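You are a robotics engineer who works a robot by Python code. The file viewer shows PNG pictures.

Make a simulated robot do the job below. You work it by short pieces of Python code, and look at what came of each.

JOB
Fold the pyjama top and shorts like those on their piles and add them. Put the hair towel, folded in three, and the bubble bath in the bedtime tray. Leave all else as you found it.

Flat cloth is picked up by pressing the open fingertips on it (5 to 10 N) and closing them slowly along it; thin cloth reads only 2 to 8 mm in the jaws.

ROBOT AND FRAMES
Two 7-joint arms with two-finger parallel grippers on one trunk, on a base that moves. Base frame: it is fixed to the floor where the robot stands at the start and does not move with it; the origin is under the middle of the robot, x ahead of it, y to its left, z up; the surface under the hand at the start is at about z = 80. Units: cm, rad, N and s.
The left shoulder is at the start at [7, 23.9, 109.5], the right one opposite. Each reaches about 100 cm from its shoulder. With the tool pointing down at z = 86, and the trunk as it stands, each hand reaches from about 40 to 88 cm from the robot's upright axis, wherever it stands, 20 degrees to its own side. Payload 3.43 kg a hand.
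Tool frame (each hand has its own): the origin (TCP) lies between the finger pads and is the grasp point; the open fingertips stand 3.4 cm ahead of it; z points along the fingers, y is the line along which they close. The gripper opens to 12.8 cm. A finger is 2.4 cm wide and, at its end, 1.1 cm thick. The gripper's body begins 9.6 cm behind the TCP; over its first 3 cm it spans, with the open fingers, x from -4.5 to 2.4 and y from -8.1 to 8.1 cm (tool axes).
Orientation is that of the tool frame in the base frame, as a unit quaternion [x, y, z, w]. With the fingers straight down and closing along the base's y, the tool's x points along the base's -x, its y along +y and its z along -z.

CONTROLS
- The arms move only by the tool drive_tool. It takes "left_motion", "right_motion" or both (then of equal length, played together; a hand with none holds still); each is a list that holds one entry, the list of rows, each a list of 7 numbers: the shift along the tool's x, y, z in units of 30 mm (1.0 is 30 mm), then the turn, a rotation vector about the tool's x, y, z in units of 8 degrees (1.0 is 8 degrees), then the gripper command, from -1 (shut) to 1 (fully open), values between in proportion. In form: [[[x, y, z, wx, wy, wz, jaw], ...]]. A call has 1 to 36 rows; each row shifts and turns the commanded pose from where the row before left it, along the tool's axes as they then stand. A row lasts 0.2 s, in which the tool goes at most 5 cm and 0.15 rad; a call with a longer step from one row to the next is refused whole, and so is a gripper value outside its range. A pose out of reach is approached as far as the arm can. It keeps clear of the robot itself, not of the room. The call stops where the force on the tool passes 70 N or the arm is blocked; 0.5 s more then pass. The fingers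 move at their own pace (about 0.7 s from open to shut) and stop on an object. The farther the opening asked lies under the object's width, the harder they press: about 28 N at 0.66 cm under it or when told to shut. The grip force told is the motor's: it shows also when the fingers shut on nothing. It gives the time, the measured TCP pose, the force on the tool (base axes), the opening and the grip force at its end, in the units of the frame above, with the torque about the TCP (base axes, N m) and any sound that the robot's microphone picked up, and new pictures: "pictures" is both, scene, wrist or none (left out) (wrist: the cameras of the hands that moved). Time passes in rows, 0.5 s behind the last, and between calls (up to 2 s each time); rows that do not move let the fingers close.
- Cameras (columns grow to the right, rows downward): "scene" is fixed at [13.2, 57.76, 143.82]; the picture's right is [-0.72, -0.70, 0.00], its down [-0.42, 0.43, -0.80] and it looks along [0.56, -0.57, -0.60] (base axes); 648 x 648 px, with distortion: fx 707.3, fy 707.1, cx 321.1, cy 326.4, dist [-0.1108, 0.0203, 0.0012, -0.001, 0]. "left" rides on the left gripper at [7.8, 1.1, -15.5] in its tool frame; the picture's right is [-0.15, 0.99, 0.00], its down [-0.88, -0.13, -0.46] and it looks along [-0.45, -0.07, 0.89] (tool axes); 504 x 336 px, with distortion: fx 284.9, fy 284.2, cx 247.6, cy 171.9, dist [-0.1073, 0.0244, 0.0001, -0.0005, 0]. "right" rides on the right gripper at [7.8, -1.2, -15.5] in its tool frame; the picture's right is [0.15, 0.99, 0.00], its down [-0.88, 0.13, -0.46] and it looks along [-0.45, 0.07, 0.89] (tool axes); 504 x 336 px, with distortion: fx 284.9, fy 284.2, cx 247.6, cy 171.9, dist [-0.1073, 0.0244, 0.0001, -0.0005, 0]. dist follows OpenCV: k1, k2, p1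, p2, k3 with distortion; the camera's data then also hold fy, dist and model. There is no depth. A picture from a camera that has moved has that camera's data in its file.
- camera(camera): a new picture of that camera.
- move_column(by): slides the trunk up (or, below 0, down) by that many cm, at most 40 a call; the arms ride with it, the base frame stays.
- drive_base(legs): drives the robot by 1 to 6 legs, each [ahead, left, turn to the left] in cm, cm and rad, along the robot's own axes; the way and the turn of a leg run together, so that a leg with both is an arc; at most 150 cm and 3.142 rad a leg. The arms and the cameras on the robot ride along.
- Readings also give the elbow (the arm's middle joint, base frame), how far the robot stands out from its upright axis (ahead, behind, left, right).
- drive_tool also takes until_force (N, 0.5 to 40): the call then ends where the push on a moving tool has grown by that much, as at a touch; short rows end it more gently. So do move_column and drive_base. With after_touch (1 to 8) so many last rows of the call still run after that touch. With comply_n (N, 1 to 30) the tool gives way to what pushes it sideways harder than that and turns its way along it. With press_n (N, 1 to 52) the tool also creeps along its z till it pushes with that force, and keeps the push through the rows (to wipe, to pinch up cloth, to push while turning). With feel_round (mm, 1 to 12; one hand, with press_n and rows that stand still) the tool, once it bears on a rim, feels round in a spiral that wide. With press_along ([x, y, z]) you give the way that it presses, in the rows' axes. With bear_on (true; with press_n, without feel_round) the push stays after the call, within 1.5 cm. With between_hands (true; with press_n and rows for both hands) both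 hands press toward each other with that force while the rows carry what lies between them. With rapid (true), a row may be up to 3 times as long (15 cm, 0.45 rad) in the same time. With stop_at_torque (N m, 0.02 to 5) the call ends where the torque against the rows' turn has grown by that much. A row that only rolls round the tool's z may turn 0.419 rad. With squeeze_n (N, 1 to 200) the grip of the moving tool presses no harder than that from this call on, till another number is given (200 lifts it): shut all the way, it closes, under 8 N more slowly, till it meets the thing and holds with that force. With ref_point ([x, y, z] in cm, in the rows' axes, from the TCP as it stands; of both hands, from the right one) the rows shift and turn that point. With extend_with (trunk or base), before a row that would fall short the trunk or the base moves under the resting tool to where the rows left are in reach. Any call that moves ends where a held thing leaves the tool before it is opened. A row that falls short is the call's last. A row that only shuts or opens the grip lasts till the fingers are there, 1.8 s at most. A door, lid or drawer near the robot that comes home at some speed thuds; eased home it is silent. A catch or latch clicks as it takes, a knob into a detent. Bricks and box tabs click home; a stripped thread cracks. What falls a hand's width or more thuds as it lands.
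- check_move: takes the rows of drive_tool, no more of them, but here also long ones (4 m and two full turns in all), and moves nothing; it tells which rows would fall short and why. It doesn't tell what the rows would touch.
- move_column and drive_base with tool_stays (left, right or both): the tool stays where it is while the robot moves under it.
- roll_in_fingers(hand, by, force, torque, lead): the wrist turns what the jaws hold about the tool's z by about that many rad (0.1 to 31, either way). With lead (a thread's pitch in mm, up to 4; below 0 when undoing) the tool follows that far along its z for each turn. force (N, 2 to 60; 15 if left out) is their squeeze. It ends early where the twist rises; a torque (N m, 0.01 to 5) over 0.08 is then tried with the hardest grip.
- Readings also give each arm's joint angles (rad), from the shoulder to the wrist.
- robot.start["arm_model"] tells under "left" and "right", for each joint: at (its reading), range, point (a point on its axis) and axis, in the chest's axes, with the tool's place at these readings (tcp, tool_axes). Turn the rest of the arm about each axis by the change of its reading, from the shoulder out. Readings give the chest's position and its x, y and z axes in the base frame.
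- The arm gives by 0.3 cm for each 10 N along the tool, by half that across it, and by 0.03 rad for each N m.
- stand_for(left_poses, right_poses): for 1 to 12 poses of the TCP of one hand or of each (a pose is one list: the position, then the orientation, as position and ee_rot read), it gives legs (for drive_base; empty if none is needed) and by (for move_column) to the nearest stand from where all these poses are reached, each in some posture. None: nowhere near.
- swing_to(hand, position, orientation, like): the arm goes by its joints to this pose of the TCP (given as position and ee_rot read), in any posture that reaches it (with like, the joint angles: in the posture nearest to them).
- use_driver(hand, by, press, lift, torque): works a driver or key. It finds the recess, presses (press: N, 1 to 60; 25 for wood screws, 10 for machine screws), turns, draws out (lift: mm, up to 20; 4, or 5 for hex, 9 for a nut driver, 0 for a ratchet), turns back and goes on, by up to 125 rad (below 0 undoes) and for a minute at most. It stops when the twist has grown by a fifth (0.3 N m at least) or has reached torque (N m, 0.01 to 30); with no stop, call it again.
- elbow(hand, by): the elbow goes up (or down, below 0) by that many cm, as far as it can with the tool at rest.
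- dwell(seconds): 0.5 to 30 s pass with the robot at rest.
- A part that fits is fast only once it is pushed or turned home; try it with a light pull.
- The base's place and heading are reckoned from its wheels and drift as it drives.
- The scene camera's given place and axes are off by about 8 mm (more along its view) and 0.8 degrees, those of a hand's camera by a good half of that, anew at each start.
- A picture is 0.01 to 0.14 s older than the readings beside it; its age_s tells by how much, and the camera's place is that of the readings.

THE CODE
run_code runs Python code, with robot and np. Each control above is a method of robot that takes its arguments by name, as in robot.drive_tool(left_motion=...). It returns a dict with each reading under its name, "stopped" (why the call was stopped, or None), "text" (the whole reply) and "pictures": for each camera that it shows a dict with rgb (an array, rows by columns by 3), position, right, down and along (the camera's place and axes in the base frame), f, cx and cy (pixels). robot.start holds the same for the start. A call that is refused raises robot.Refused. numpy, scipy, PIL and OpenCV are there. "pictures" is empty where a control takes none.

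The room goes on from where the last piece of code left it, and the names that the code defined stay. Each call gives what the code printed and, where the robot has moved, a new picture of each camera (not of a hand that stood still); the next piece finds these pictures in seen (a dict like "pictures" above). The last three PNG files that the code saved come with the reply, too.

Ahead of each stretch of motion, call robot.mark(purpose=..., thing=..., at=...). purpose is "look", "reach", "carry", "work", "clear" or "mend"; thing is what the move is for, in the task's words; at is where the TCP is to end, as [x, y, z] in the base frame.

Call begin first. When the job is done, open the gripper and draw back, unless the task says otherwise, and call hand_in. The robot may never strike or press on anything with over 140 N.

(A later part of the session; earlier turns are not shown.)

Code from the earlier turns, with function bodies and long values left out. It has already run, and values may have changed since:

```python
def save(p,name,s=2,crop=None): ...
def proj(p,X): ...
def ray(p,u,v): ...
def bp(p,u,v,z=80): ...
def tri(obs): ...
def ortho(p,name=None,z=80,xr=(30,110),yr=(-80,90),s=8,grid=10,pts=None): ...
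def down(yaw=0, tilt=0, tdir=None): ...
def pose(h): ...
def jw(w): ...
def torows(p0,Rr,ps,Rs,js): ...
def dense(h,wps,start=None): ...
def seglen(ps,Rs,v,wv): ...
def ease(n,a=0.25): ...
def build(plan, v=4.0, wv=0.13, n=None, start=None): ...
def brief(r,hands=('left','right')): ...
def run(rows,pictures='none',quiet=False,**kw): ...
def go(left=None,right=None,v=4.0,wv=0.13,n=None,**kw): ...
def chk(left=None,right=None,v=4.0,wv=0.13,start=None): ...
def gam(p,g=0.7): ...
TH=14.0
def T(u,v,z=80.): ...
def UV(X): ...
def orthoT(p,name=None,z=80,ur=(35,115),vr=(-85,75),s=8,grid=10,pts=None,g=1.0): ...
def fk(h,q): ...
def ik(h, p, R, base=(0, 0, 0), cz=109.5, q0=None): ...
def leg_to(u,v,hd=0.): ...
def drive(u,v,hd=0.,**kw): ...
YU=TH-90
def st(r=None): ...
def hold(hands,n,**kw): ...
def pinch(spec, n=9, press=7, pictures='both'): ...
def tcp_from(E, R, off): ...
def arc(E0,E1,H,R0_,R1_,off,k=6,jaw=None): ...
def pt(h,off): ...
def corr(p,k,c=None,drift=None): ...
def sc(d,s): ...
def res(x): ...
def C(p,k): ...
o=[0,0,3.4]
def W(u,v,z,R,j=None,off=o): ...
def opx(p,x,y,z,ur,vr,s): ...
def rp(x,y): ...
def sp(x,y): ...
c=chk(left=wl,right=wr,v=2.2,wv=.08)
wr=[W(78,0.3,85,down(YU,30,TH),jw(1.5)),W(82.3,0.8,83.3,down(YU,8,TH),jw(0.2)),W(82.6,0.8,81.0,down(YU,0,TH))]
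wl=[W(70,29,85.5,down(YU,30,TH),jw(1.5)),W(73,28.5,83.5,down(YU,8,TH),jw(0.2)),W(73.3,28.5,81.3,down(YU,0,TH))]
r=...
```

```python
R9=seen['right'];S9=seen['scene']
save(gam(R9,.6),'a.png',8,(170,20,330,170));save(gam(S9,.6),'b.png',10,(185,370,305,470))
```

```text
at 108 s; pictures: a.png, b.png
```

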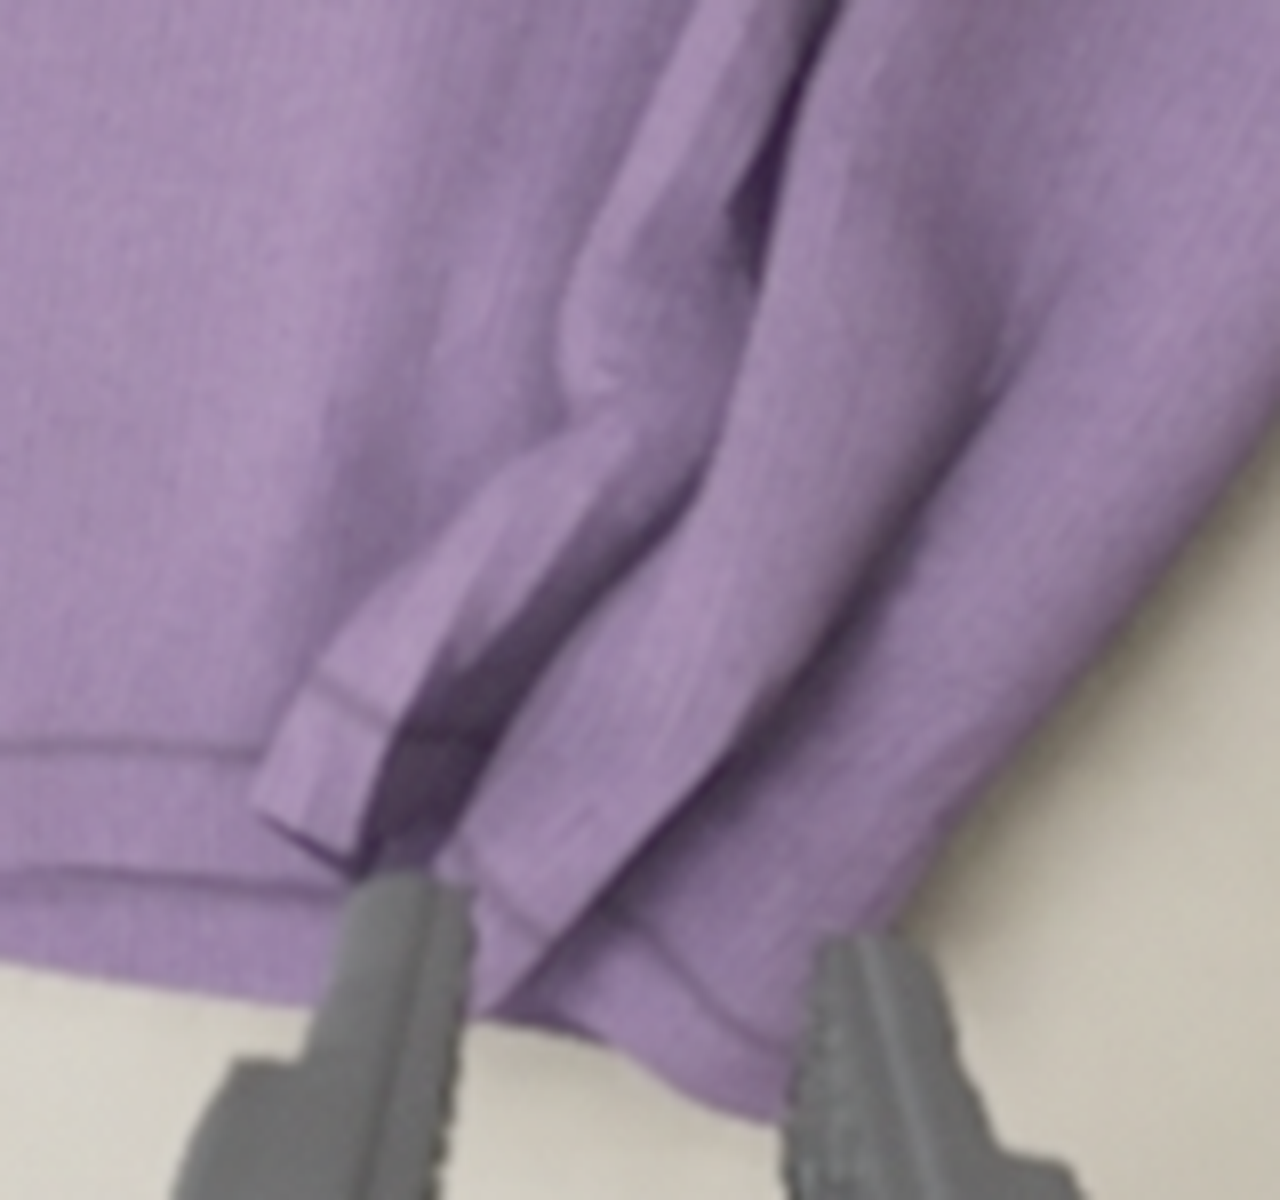

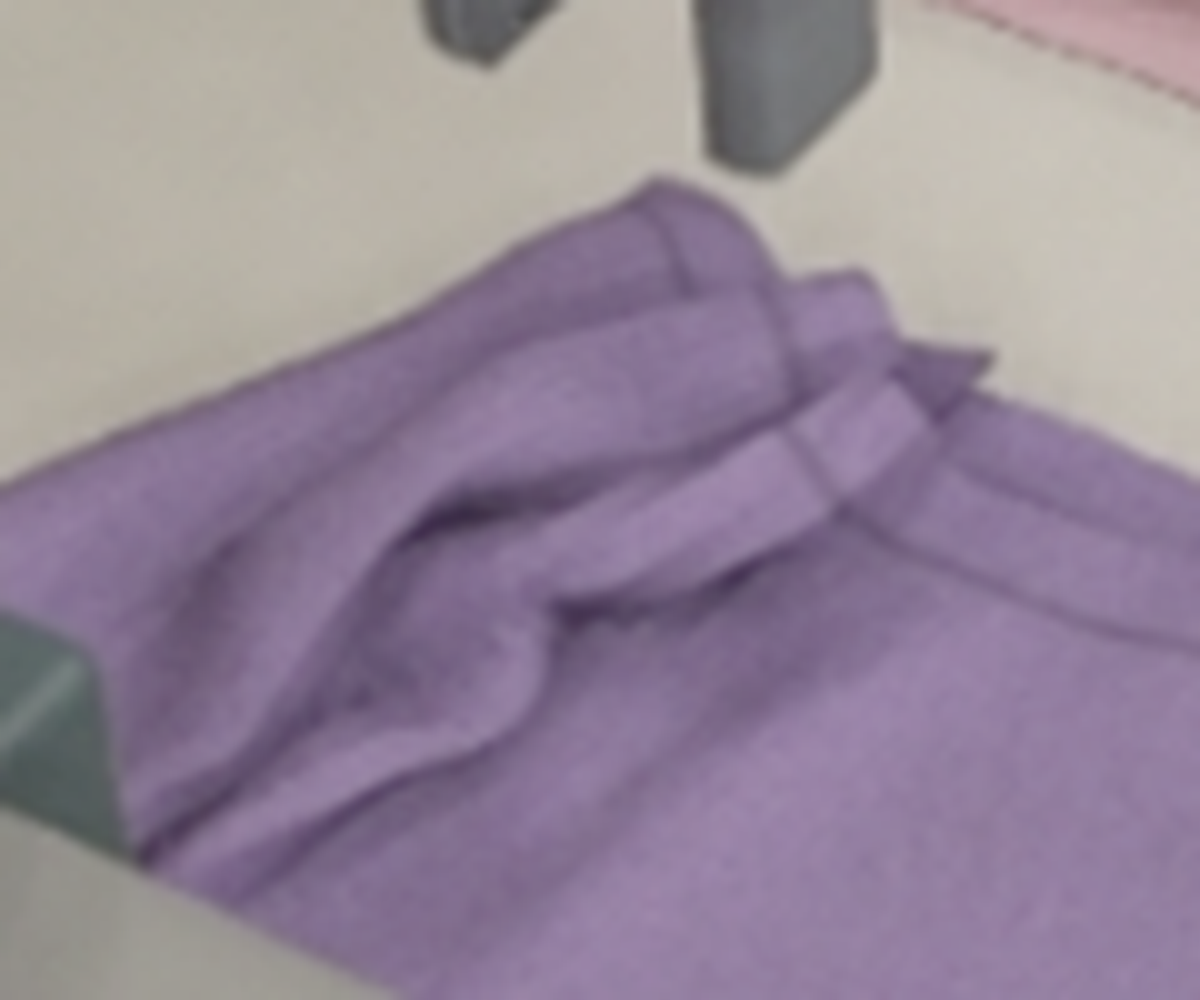

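```python
robot.mark(purpose='mend',thing='pyjama top, far fold at the hem',at=list(T(78,0,84)))
r=go(right=[W(69.8,0.2,84,down(YU),jw(0.1)),W(69.8,0.2,81.4,down(YU),jw(0.0))],v=2.5,quiet=True)
r=hold(['right'],6,press_n=3,quiet=True);st();print(r['right_contact_force'])
p=UV(pt('right',o))
r=go(right=[W(p[0]+8.2,p[1]-0.6,p[2],down(YU))],v=0.9,press_n=3,pictures='both');st()
orthoT(C(r['pictures']['right'],'right'),'b.png',z=80.8,ur=(50,90),vr=(-15,20),s=22,grid=5,g=.7)
save(gam(r['pictures']['scene']),'c.png',3,(0,300,380,648))
```

```text
left tcp uv [57.16 28.45 90.27] tip [57.16 28.44 86.87] w 3.01
right tcp uv [69.84  0.31 84.17] tip [69.82  0.33 80.77] w 0.01
[0.7, -0.3, 0.5]
right p [75.57, 18.66, 84.0] yaw -75.9 z [ 0. -0. -1.] F [-1.3, 0.1, 3.2] w 0.01 g 22.3 q [ 1.63  0.36 -1.73  1.25 -1.48  1.46 -0.69] el [57.64, -10.17, 111.53]
t 114.2 stopped None base [2.47, 13.23, 0.246] chest [2.83, 13.23, 109.32]
right joints allow a turn about the tool's z of : [3.665, -2.269]
left tcp uv [57.14 28.46 90.28] tip [57.15 28.45 86.88] w 3.01
right tcp uv [77.84 -0.18 84.  ] tip [77.84 -0.18 80.6 ] w 0.01
at 114 s; pictures: scene, right, b.png, c.png
```

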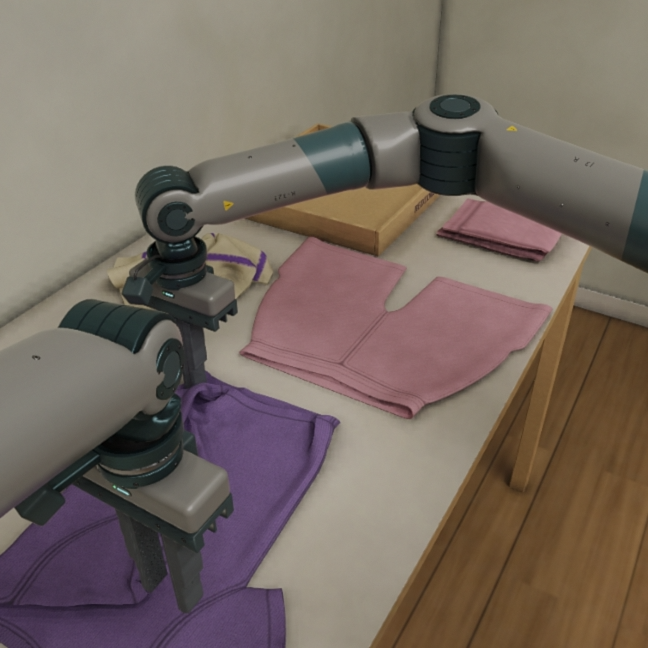

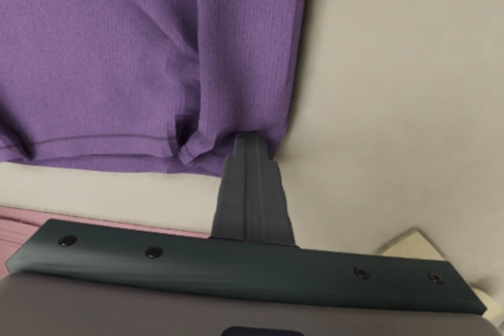

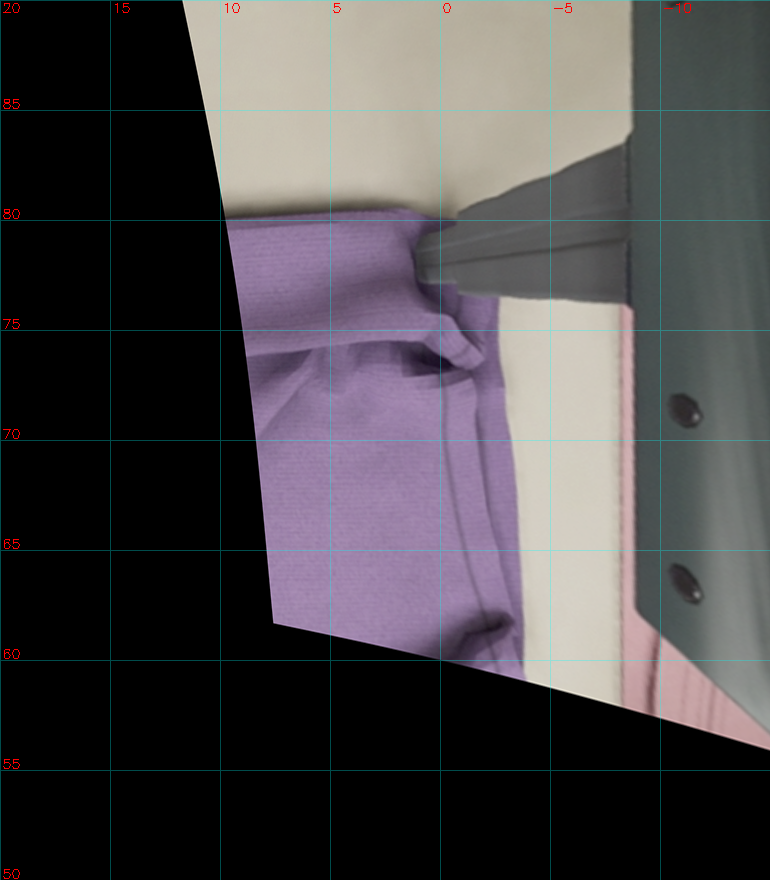

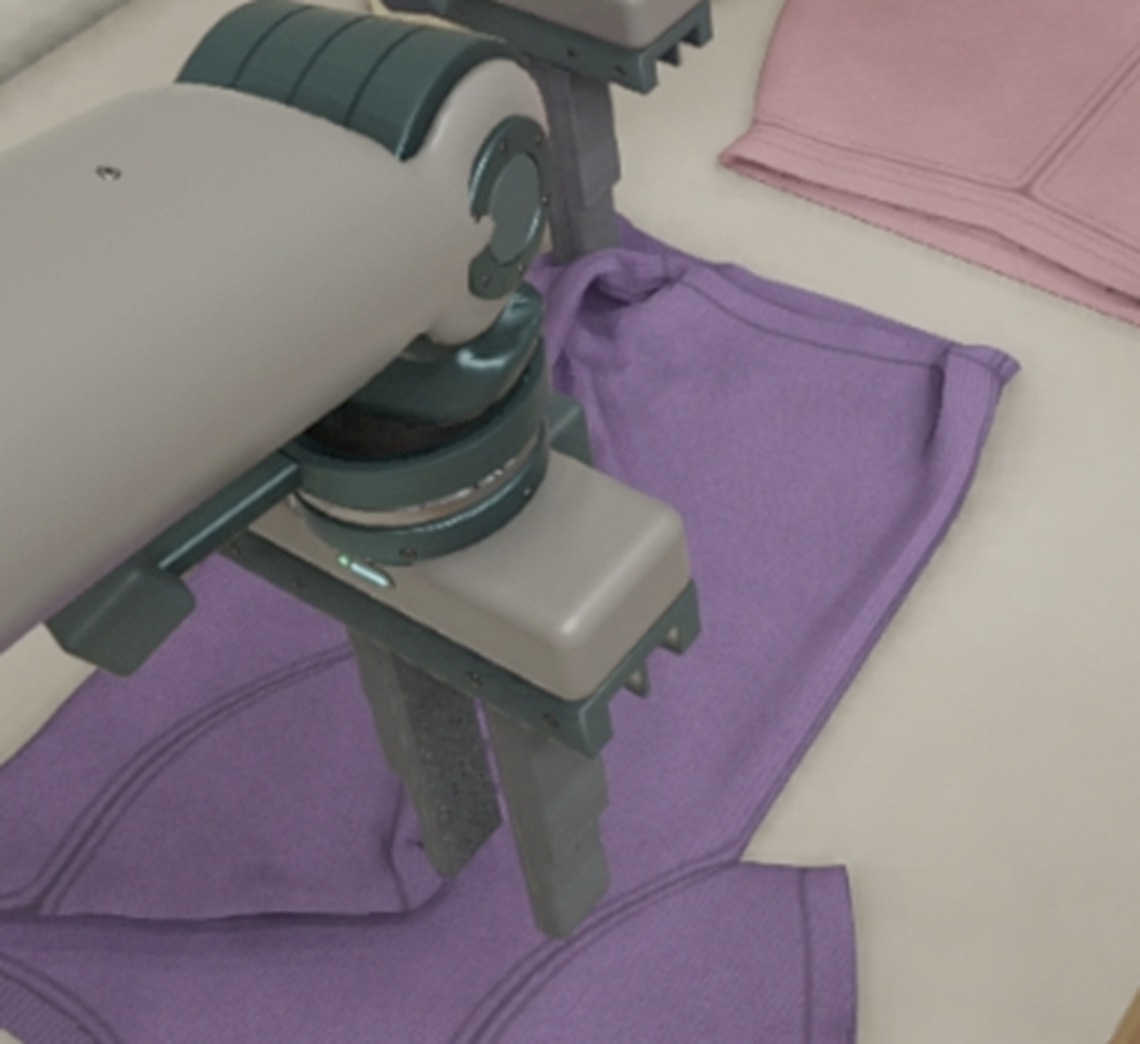

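```python
robot.mark(purpose='reach',thing='pyjama top, near sleeve and hem corner',at=list(T(49,29,84)))
wr=[W(77.5,-0.3,84,down(YU)),W(68,-1.5,87,down(YU),jw(2)),W(60,-2.5,85.5,down(YU),jw(3))]
wl=[W(56,28.5,87,down(YU)),W(52,28.5,87,down(YU),jw(3.6)),W(49.2,28.5,85.5,down(YU),jw(3.6))]
r=go(left=wl,right=wr,v=3.2,pictures='both');st()
R10=r['pictures']['right'];S10=r['pictures']['scene'];L10=r['pictures']['left']
orthoT(C(L10,'left'),'a.png',z=80.4,ur=(40,85),vr=(5,40),s=20,grid=5,g=.7);orthoT(C(R10,'right'),'b.png',z=80.6,ur=(50,85),vr=(-12,12),s=30,grid=5,g=.6)
save(gam(S10),'c.png',4,(130,330,400,580))
```

```text
left p [40.74, 39.4, 88.91] yaw -76.0 z [ 0. -0. -1.] F [0.6, -0.3, -0.4] w 3.59 g 0.0 q [ 2.06  0.65 -2.05  2.34  1.73 -1.19 -0.01] el [28.76, 69.02, 124.59]
right p [58.92, 12.28, 88.61] yaw -75.9 z [ 0. -0. -1.] F [0.2, -0.4, -0.1] w 2.94 g 0.2 q [ 1.74  0.62 -1.71  1.98 -1.47  1.48 -0.24] el [55.31, -21.58, 115.22]
t 116.6 stopped None base [2.47, 13.23, 0.246] chest [2.82, 13.19, 109.31]
left joints allow a turn about the tool's z of : [2.967, -3.142]
right joints allow a turn about the tool's z of : [3.316, -2.618]
left tcp uv [49.06 28.37 88.91] tip [49.07 28.37 85.51] w 3.59
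right tcp uv [60.14 -2.34 88.61] tip [60.14 -2.34 85.21] w 2.94
at 117 s; pictures: scene, right, left, a.png, b.png, c.png
```

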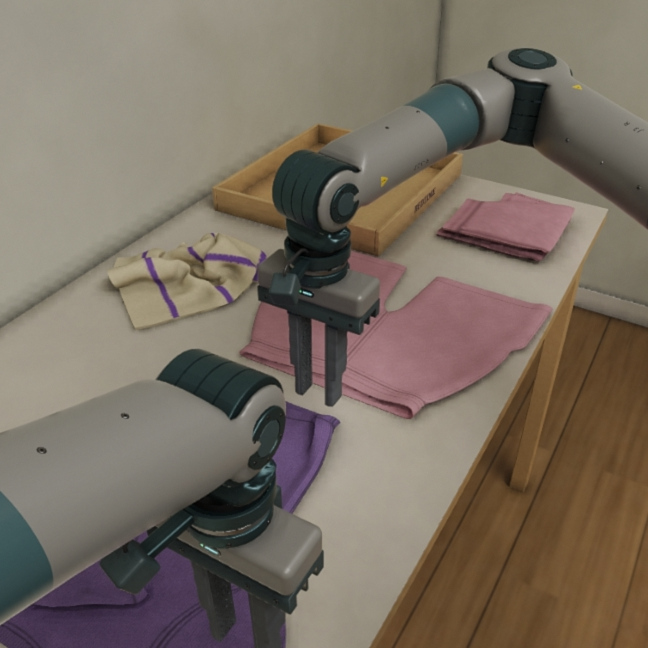

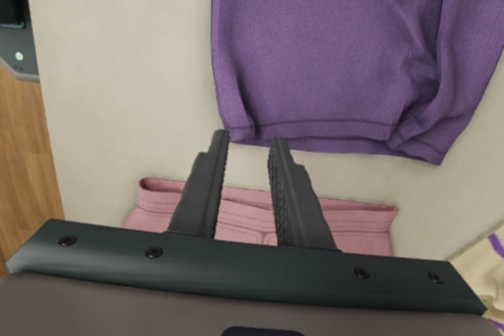

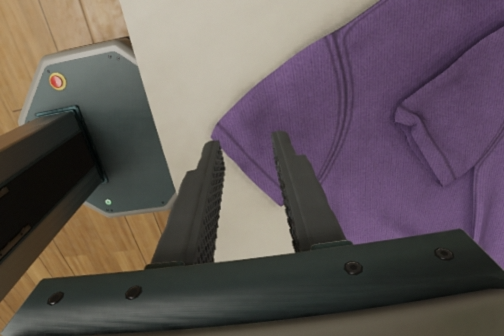

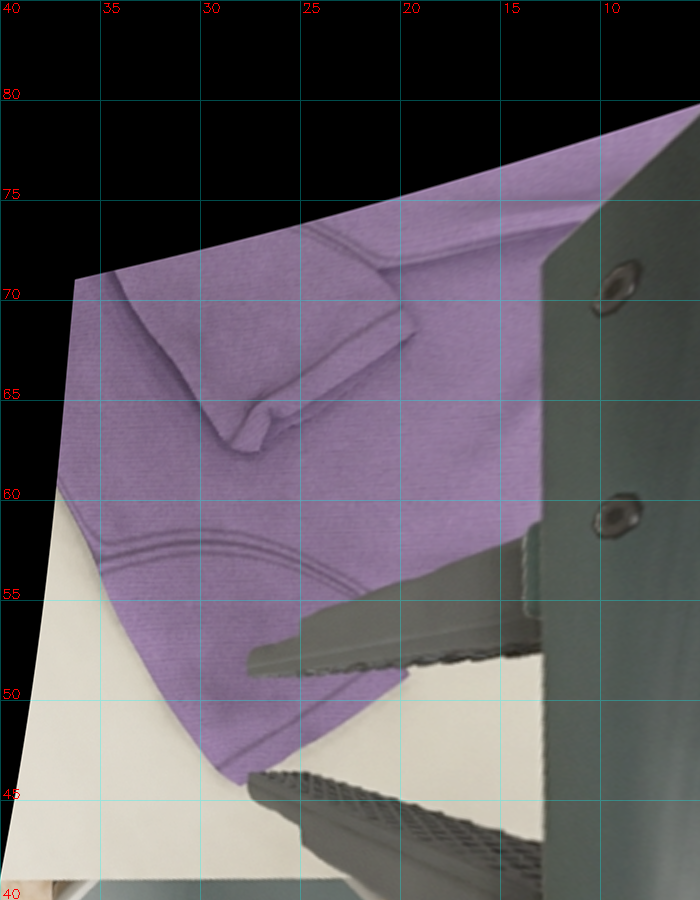

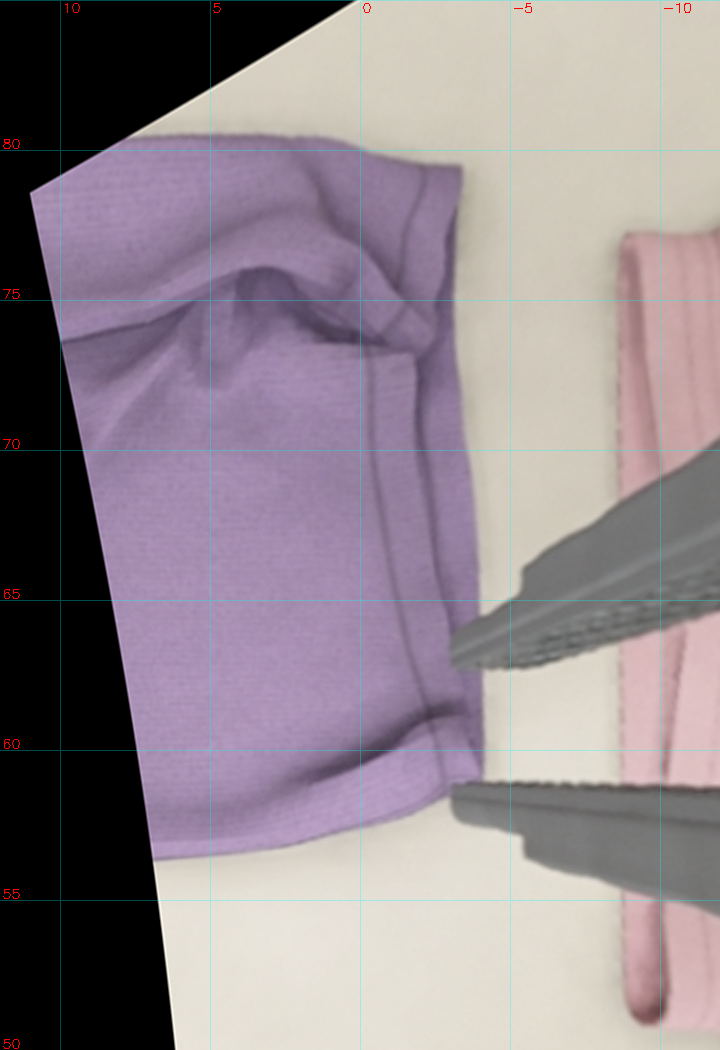

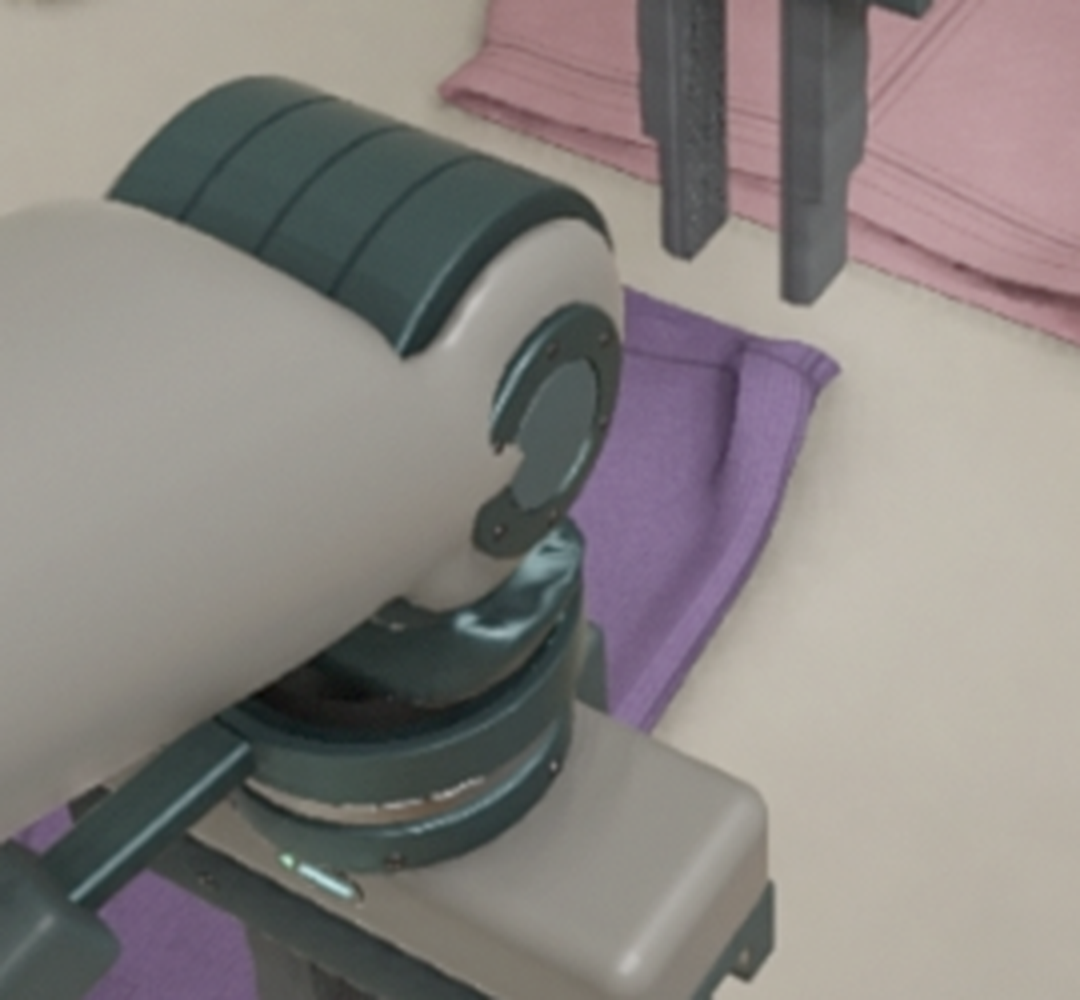

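```python
Rg=down(YU+16)
r=go(left=[W(49.1,27.6,80.8,down(YU),jw(3.5))],right=[W(58.9,-1.0,83,Rg,jw(3.8)),W(58.9,-1.0,80.55,Rg,jw(3.8))],v=2.5,quiet=True);st()
r=hold(['left'],5,press_n=6,quiet=True);print(r['left_contact_force'],r['right_contact_force'])
r=pinch({'left':1},n=7,press=6,pictures='none')
a=robot.camera(camera='right')['pictures']['right'];save(gam(a,.6),'b.png',5,(140,50,380,250))
st()
```

```text
left tcp uv [49.24 27.65 84.31] tip [49.22 27.68 80.91] w 3.59
right tcp uv [58.95 -1.09 83.9 ] tip [58.95 -1.1  80.5 ] w 3.81
[0.8, -0.7, 8.4] [-0.9, -0.1, 1.3]
left p [42.39, 39.2, 83.61] yaw -76.0 z [-0.01 -0.   -1.  ] F [-0.7, -1.2, 6.2] w 0.41 g 5.1 q [ 1.95  0.61 -2.11  2.28  1.62 -1.14  0.01] el [31.84, 68.09, 121.55]
t 121.5 stopped None base [2.47, 13.23, 0.246] chest [2.76, 13.18, 109.42]
left_mean force : [-1.22, -0.29, 5.42]
right_mean force : [0.1, 0.18, 0.12]
left joints allow a turn about the tool's z of : [2.967, -2.967]
left tcp uv [50.61 27.78 83.61] tip [50.59 27.78 80.21] w 0.41
right tcp uv [58.95 -1.12 83.9 ] tip [58.94 -1.14 80.5 ] w 3.81
left tcp uv [50.61 27.78 83.61] tip [50.59 27.78 80.21] w 0.41
right tcp uv [58.95 -1.12 83.9 ] tip [58.94 -1.14 80.5 ] w 3.81
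at 122 s; pictures: scene, right, left, b.png
```

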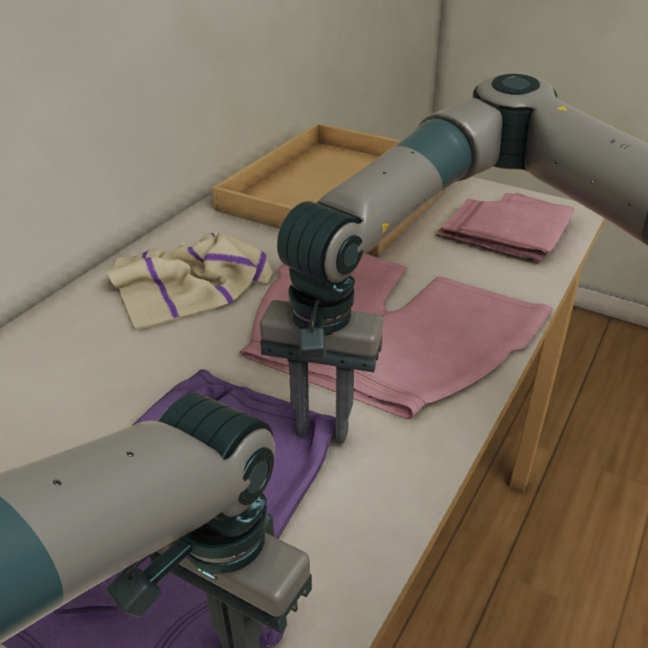

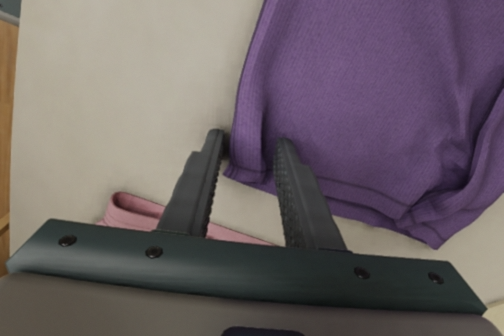

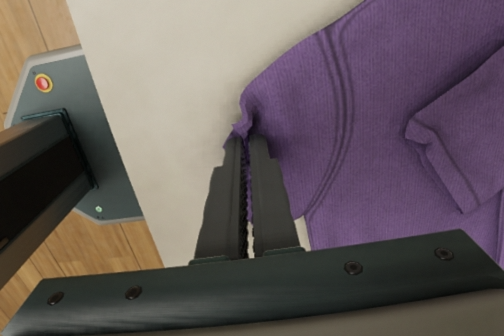

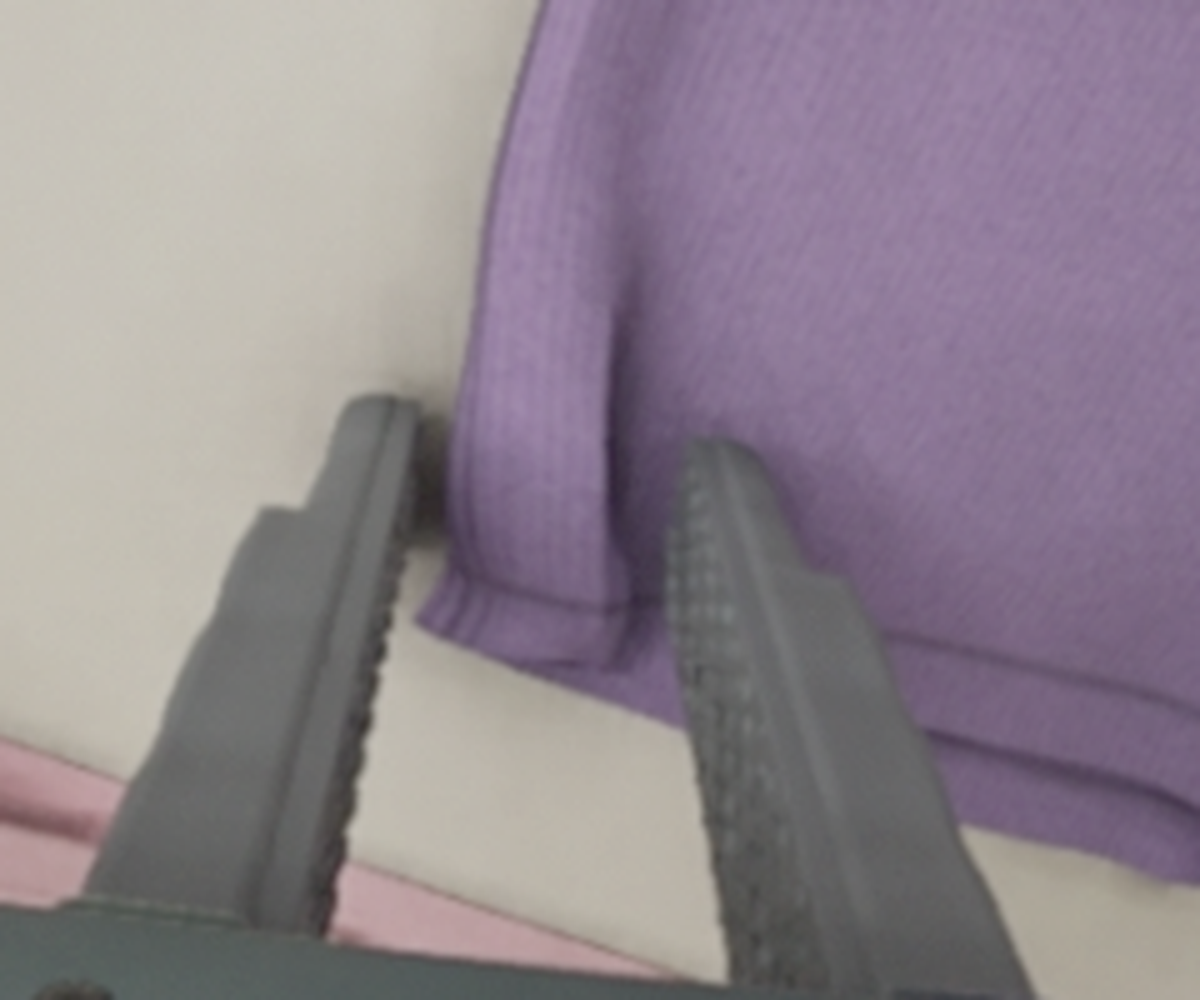

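```python
r=run({'right':[[0,0,0,0,0,0,jw(w)] for w in (3.2,2.6,2.0,1.4,0.8,0,0,0)]})
if r['right_width']>0.15:
    wl=arc(pt('left',o),T(72.3,28.2,82.3),9.0,pose('left')[1],down(YU,-28,TH),o)
    wr=arc(pt('right',o),T(67.6,-1.0,81.8),3.6,pose('right')[1],down(YU+4,-35,TH),o)
    c=chk(left=wl,right=wr,v=2.2,wv=.08)
    if 'every row is in reach' in c['text']:
        robot.mark(purpose='work',thing='pyjama top, fold near side',at=list(wl[-1][0]))
        r=go(left=wl,right=wr,v=2.2,wv=.08,pictures='both');st()
        orthoT(C(r['pictures']['left'],'left'),'a.png',z=80.8,ur=(50,90),vr=(0,45),s=20,grid=5,g=.7);orthoT(C(r['pictures']['right'],'right'),'b.png',z=80.8,ur=(50,85),vr=(-15,20),s=22,grid=5,g=.7)
        save(gam(r['pictures']['scene']),'c.png',3,(0,300,380,648))
```

```text
right p [57.45, 13.1, 83.86] yaw -60.1 z [ 0.  0. -1.] F [-0.1, 0.3, -0.1] w 0.3 g 21.3 q [ 1.66  0.6  -1.73  2.01 -1.56  1.44 -0.45] el [56.2, -20.4, 112.03]
t 124.1 stopped None base [2.47, 13.23, 0.246] chest [2.73, 13.18, 109.43]
left_mean force : [-1.87, 0.34, 7.55]
right_mean force : [-0.11, -0.13, 0.04]
right joints allow a turn about the tool's z of : [3.491, -2.443]
every row is in reach
left p [64.88, 45.17, 85.21] yaw -75.9 z [-0.45 -0.11 -0.89] F [-0.2, -0.2, -0.3] w 0.4 g 4.7 q [ 1.69  0.24 -2.01  0.87  2.18 -1.75 -1.01] el [42.65, 55.26, 113.02]
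right p [67.7, 15.88, 84.74] yaw -71.4 z [-0.56 -0.14 -0.82] F [-0.5, 0.3, 0.8] w 0.3 g 21.4 q [ 1.6   0.25 -1.82  0.96 -1.02  1.87 -0.93] el [57.83, -5.8, 109.72]
t 128.0 stopped None base [2.47, 13.23, 0.246] chest [2.96, 13.37, 109.39]
left joints allow a turn about the tool's z of : [1.92, -4.189]
right joints allow a turn about the tool's z of : [4.189, -2.094]
left tcp uv [73.88 28.13 85.21] tip [72.3  28.13 82.2 ] w 0.4
right tcp uv [69.53 -0.97 84.74] tip [67.57 -0.96 81.96] w 0.3
at 128 s; pictures: scene, right, left, a.png, b.png, c.png
```

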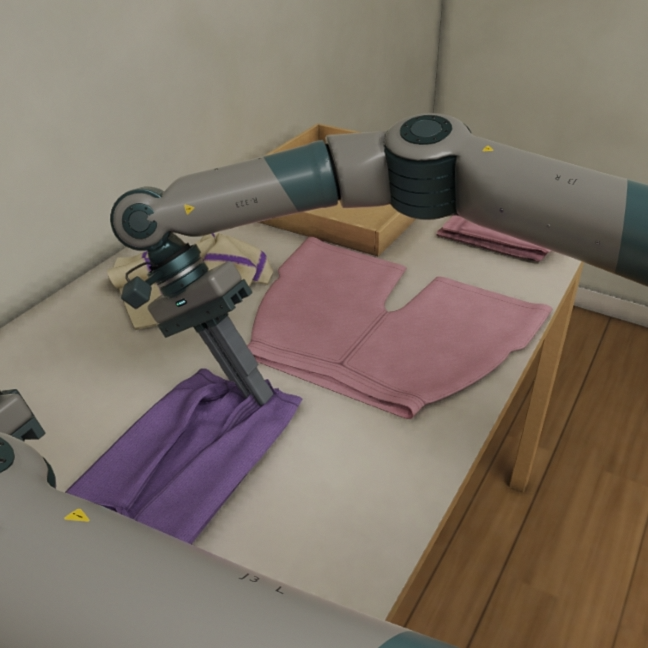

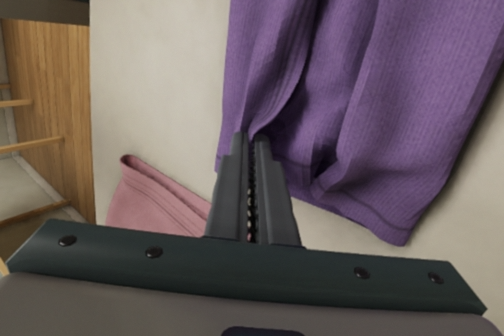

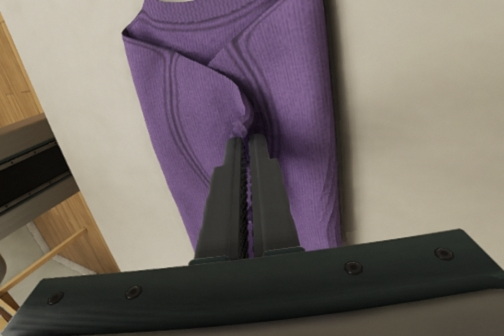

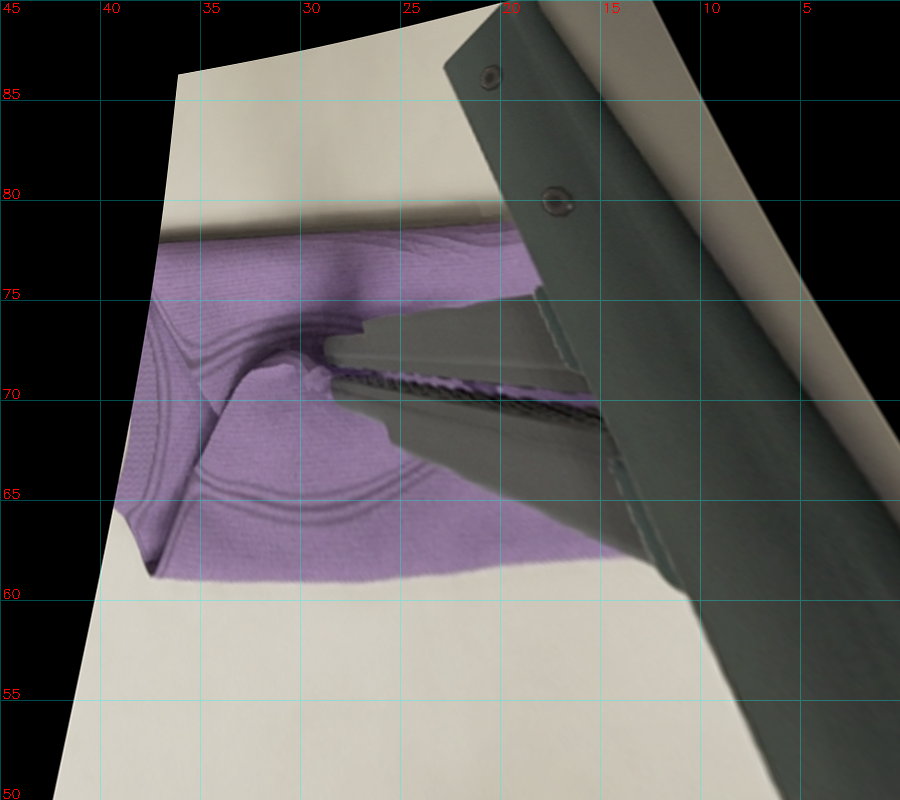

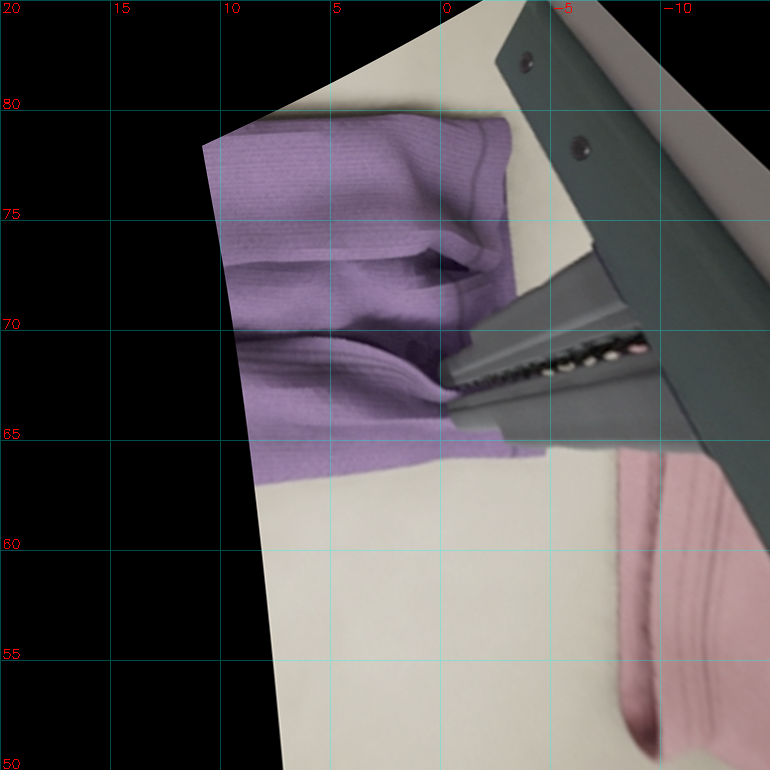

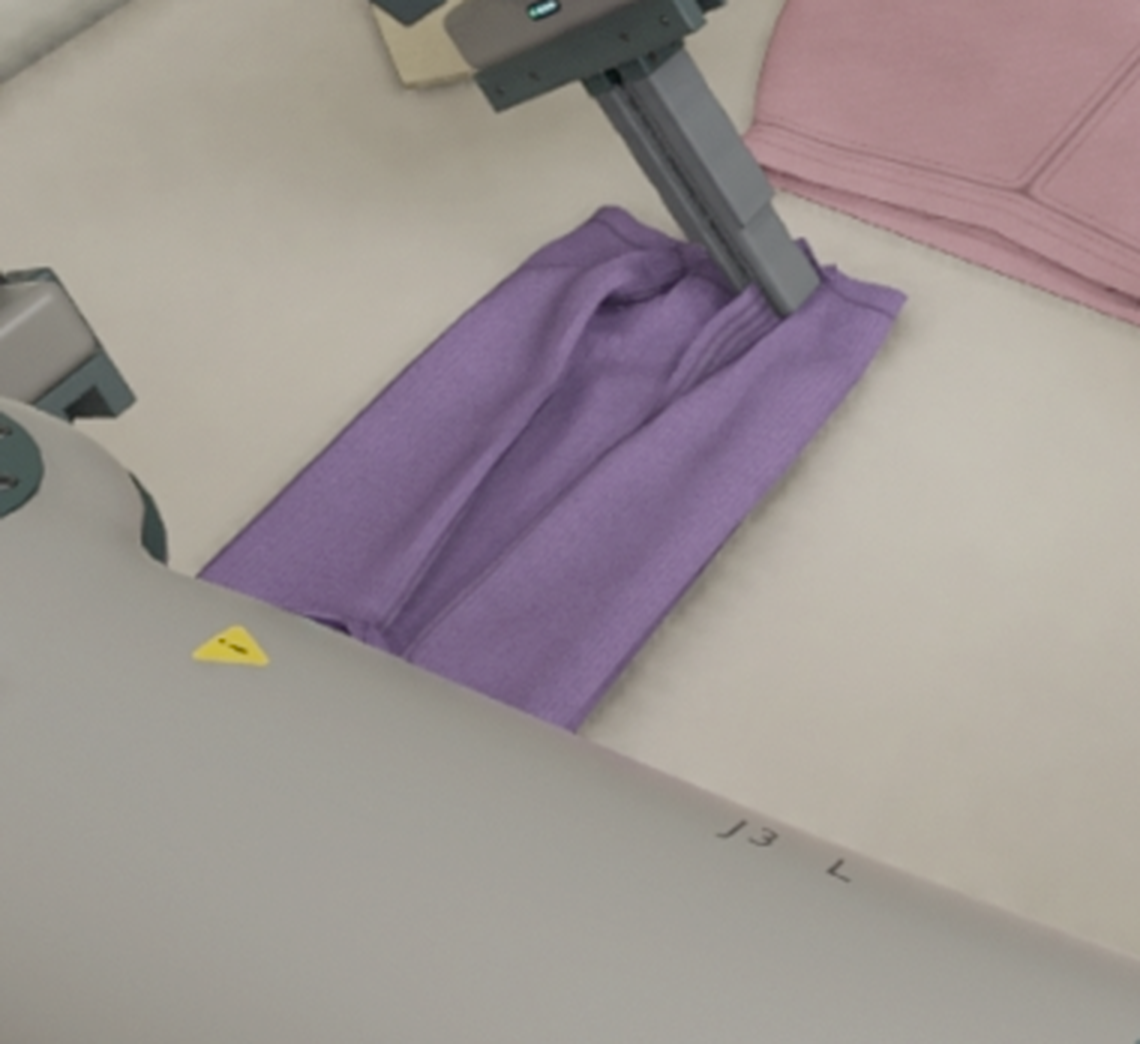

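```python
robot.mark(purpose='clear',thing='pyjama top, near side',at=list(T(70,-1,92)))
r=go(right=[W(66.6,-1.0,81.8,down(YU+4,-35,TH))],v=1,quiet=True)
r=go(right=[W(66.5,-1.0,82.4,down(YU+4,-35,TH),jw(1.8))],left=[W(72.1,28.2,82.7,down(YU,-28,TH),jw(1.8))],n=4,quiet=True)
robot.mark(purpose='work',thing='pyjama top, smooth near sleeve',at=list(T(77,28,85)))
wr=[W(70,-1,83.3,down(YU+4,-28,TH)),W(70,0,88,down(YU,-10,TH),jw(3)),W(66,2,92,down(YU),jw(3.5))]
wl=[W(71.8,28,86,down(YU,-20,TH),jw(1.5)),W(67.8,27.5,84.5,down(YU,-5,TH),jw(0.2)),W(67.5,27.5,81.9,down(YU),jw(0))]
r=go(left=wl,right=wr,v=2.8,wv=.12,quiet=True)
r=go(left=[W(77,27.5,81.9,down(YU)),W(79,29,87,down(YU)),W(72,35,93,down(YU),jw(3.5))],v=2,pictures='both');st()
L11=r['pictures']['left'];S11=r['pictures']['scene'];R11=robot.camera(camera='right')['pictures']['right']
orthoT(C(L11,'left'),'a.png',z=80.8,ur=(50,90),vr=(5,50),s=20,grid=5,g=.7);orthoT(C(R11,'right'),'b.png',z=80.8,ur=(50,85),vr=(-15,20),s=22,grid=5,g=.7)
save(gam(S11),'c.png',3,(0,300,380,648))
```

```text
left p [61.46, 51.26, 96.28] yaw -76.2 z [ 0.  0. -1.] F [-0.3, 0.0, 0.3] w 3.49 g 0.3 q [ 2.02  0.59 -2.01  1.54  1.94 -1.42 -0.74] el [31.37, 67.31, 124.33]
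t 136.6 stopped None base [2.47, 13.23, 0.246] chest [2.92, 13.41, 109.4]
left joints allow a turn about the tool's z of : [2.269, -3.84]
left tcp uv [72.04 34.87 96.28] tip [72.05 34.88 92.88] w 3.49
right tcp uv [65.69  2.05 95.52] tip [65.7   2.05 92.12] w 3.39
at 137 s; pictures: scene, right, left, a.png, b.png, c.png
```

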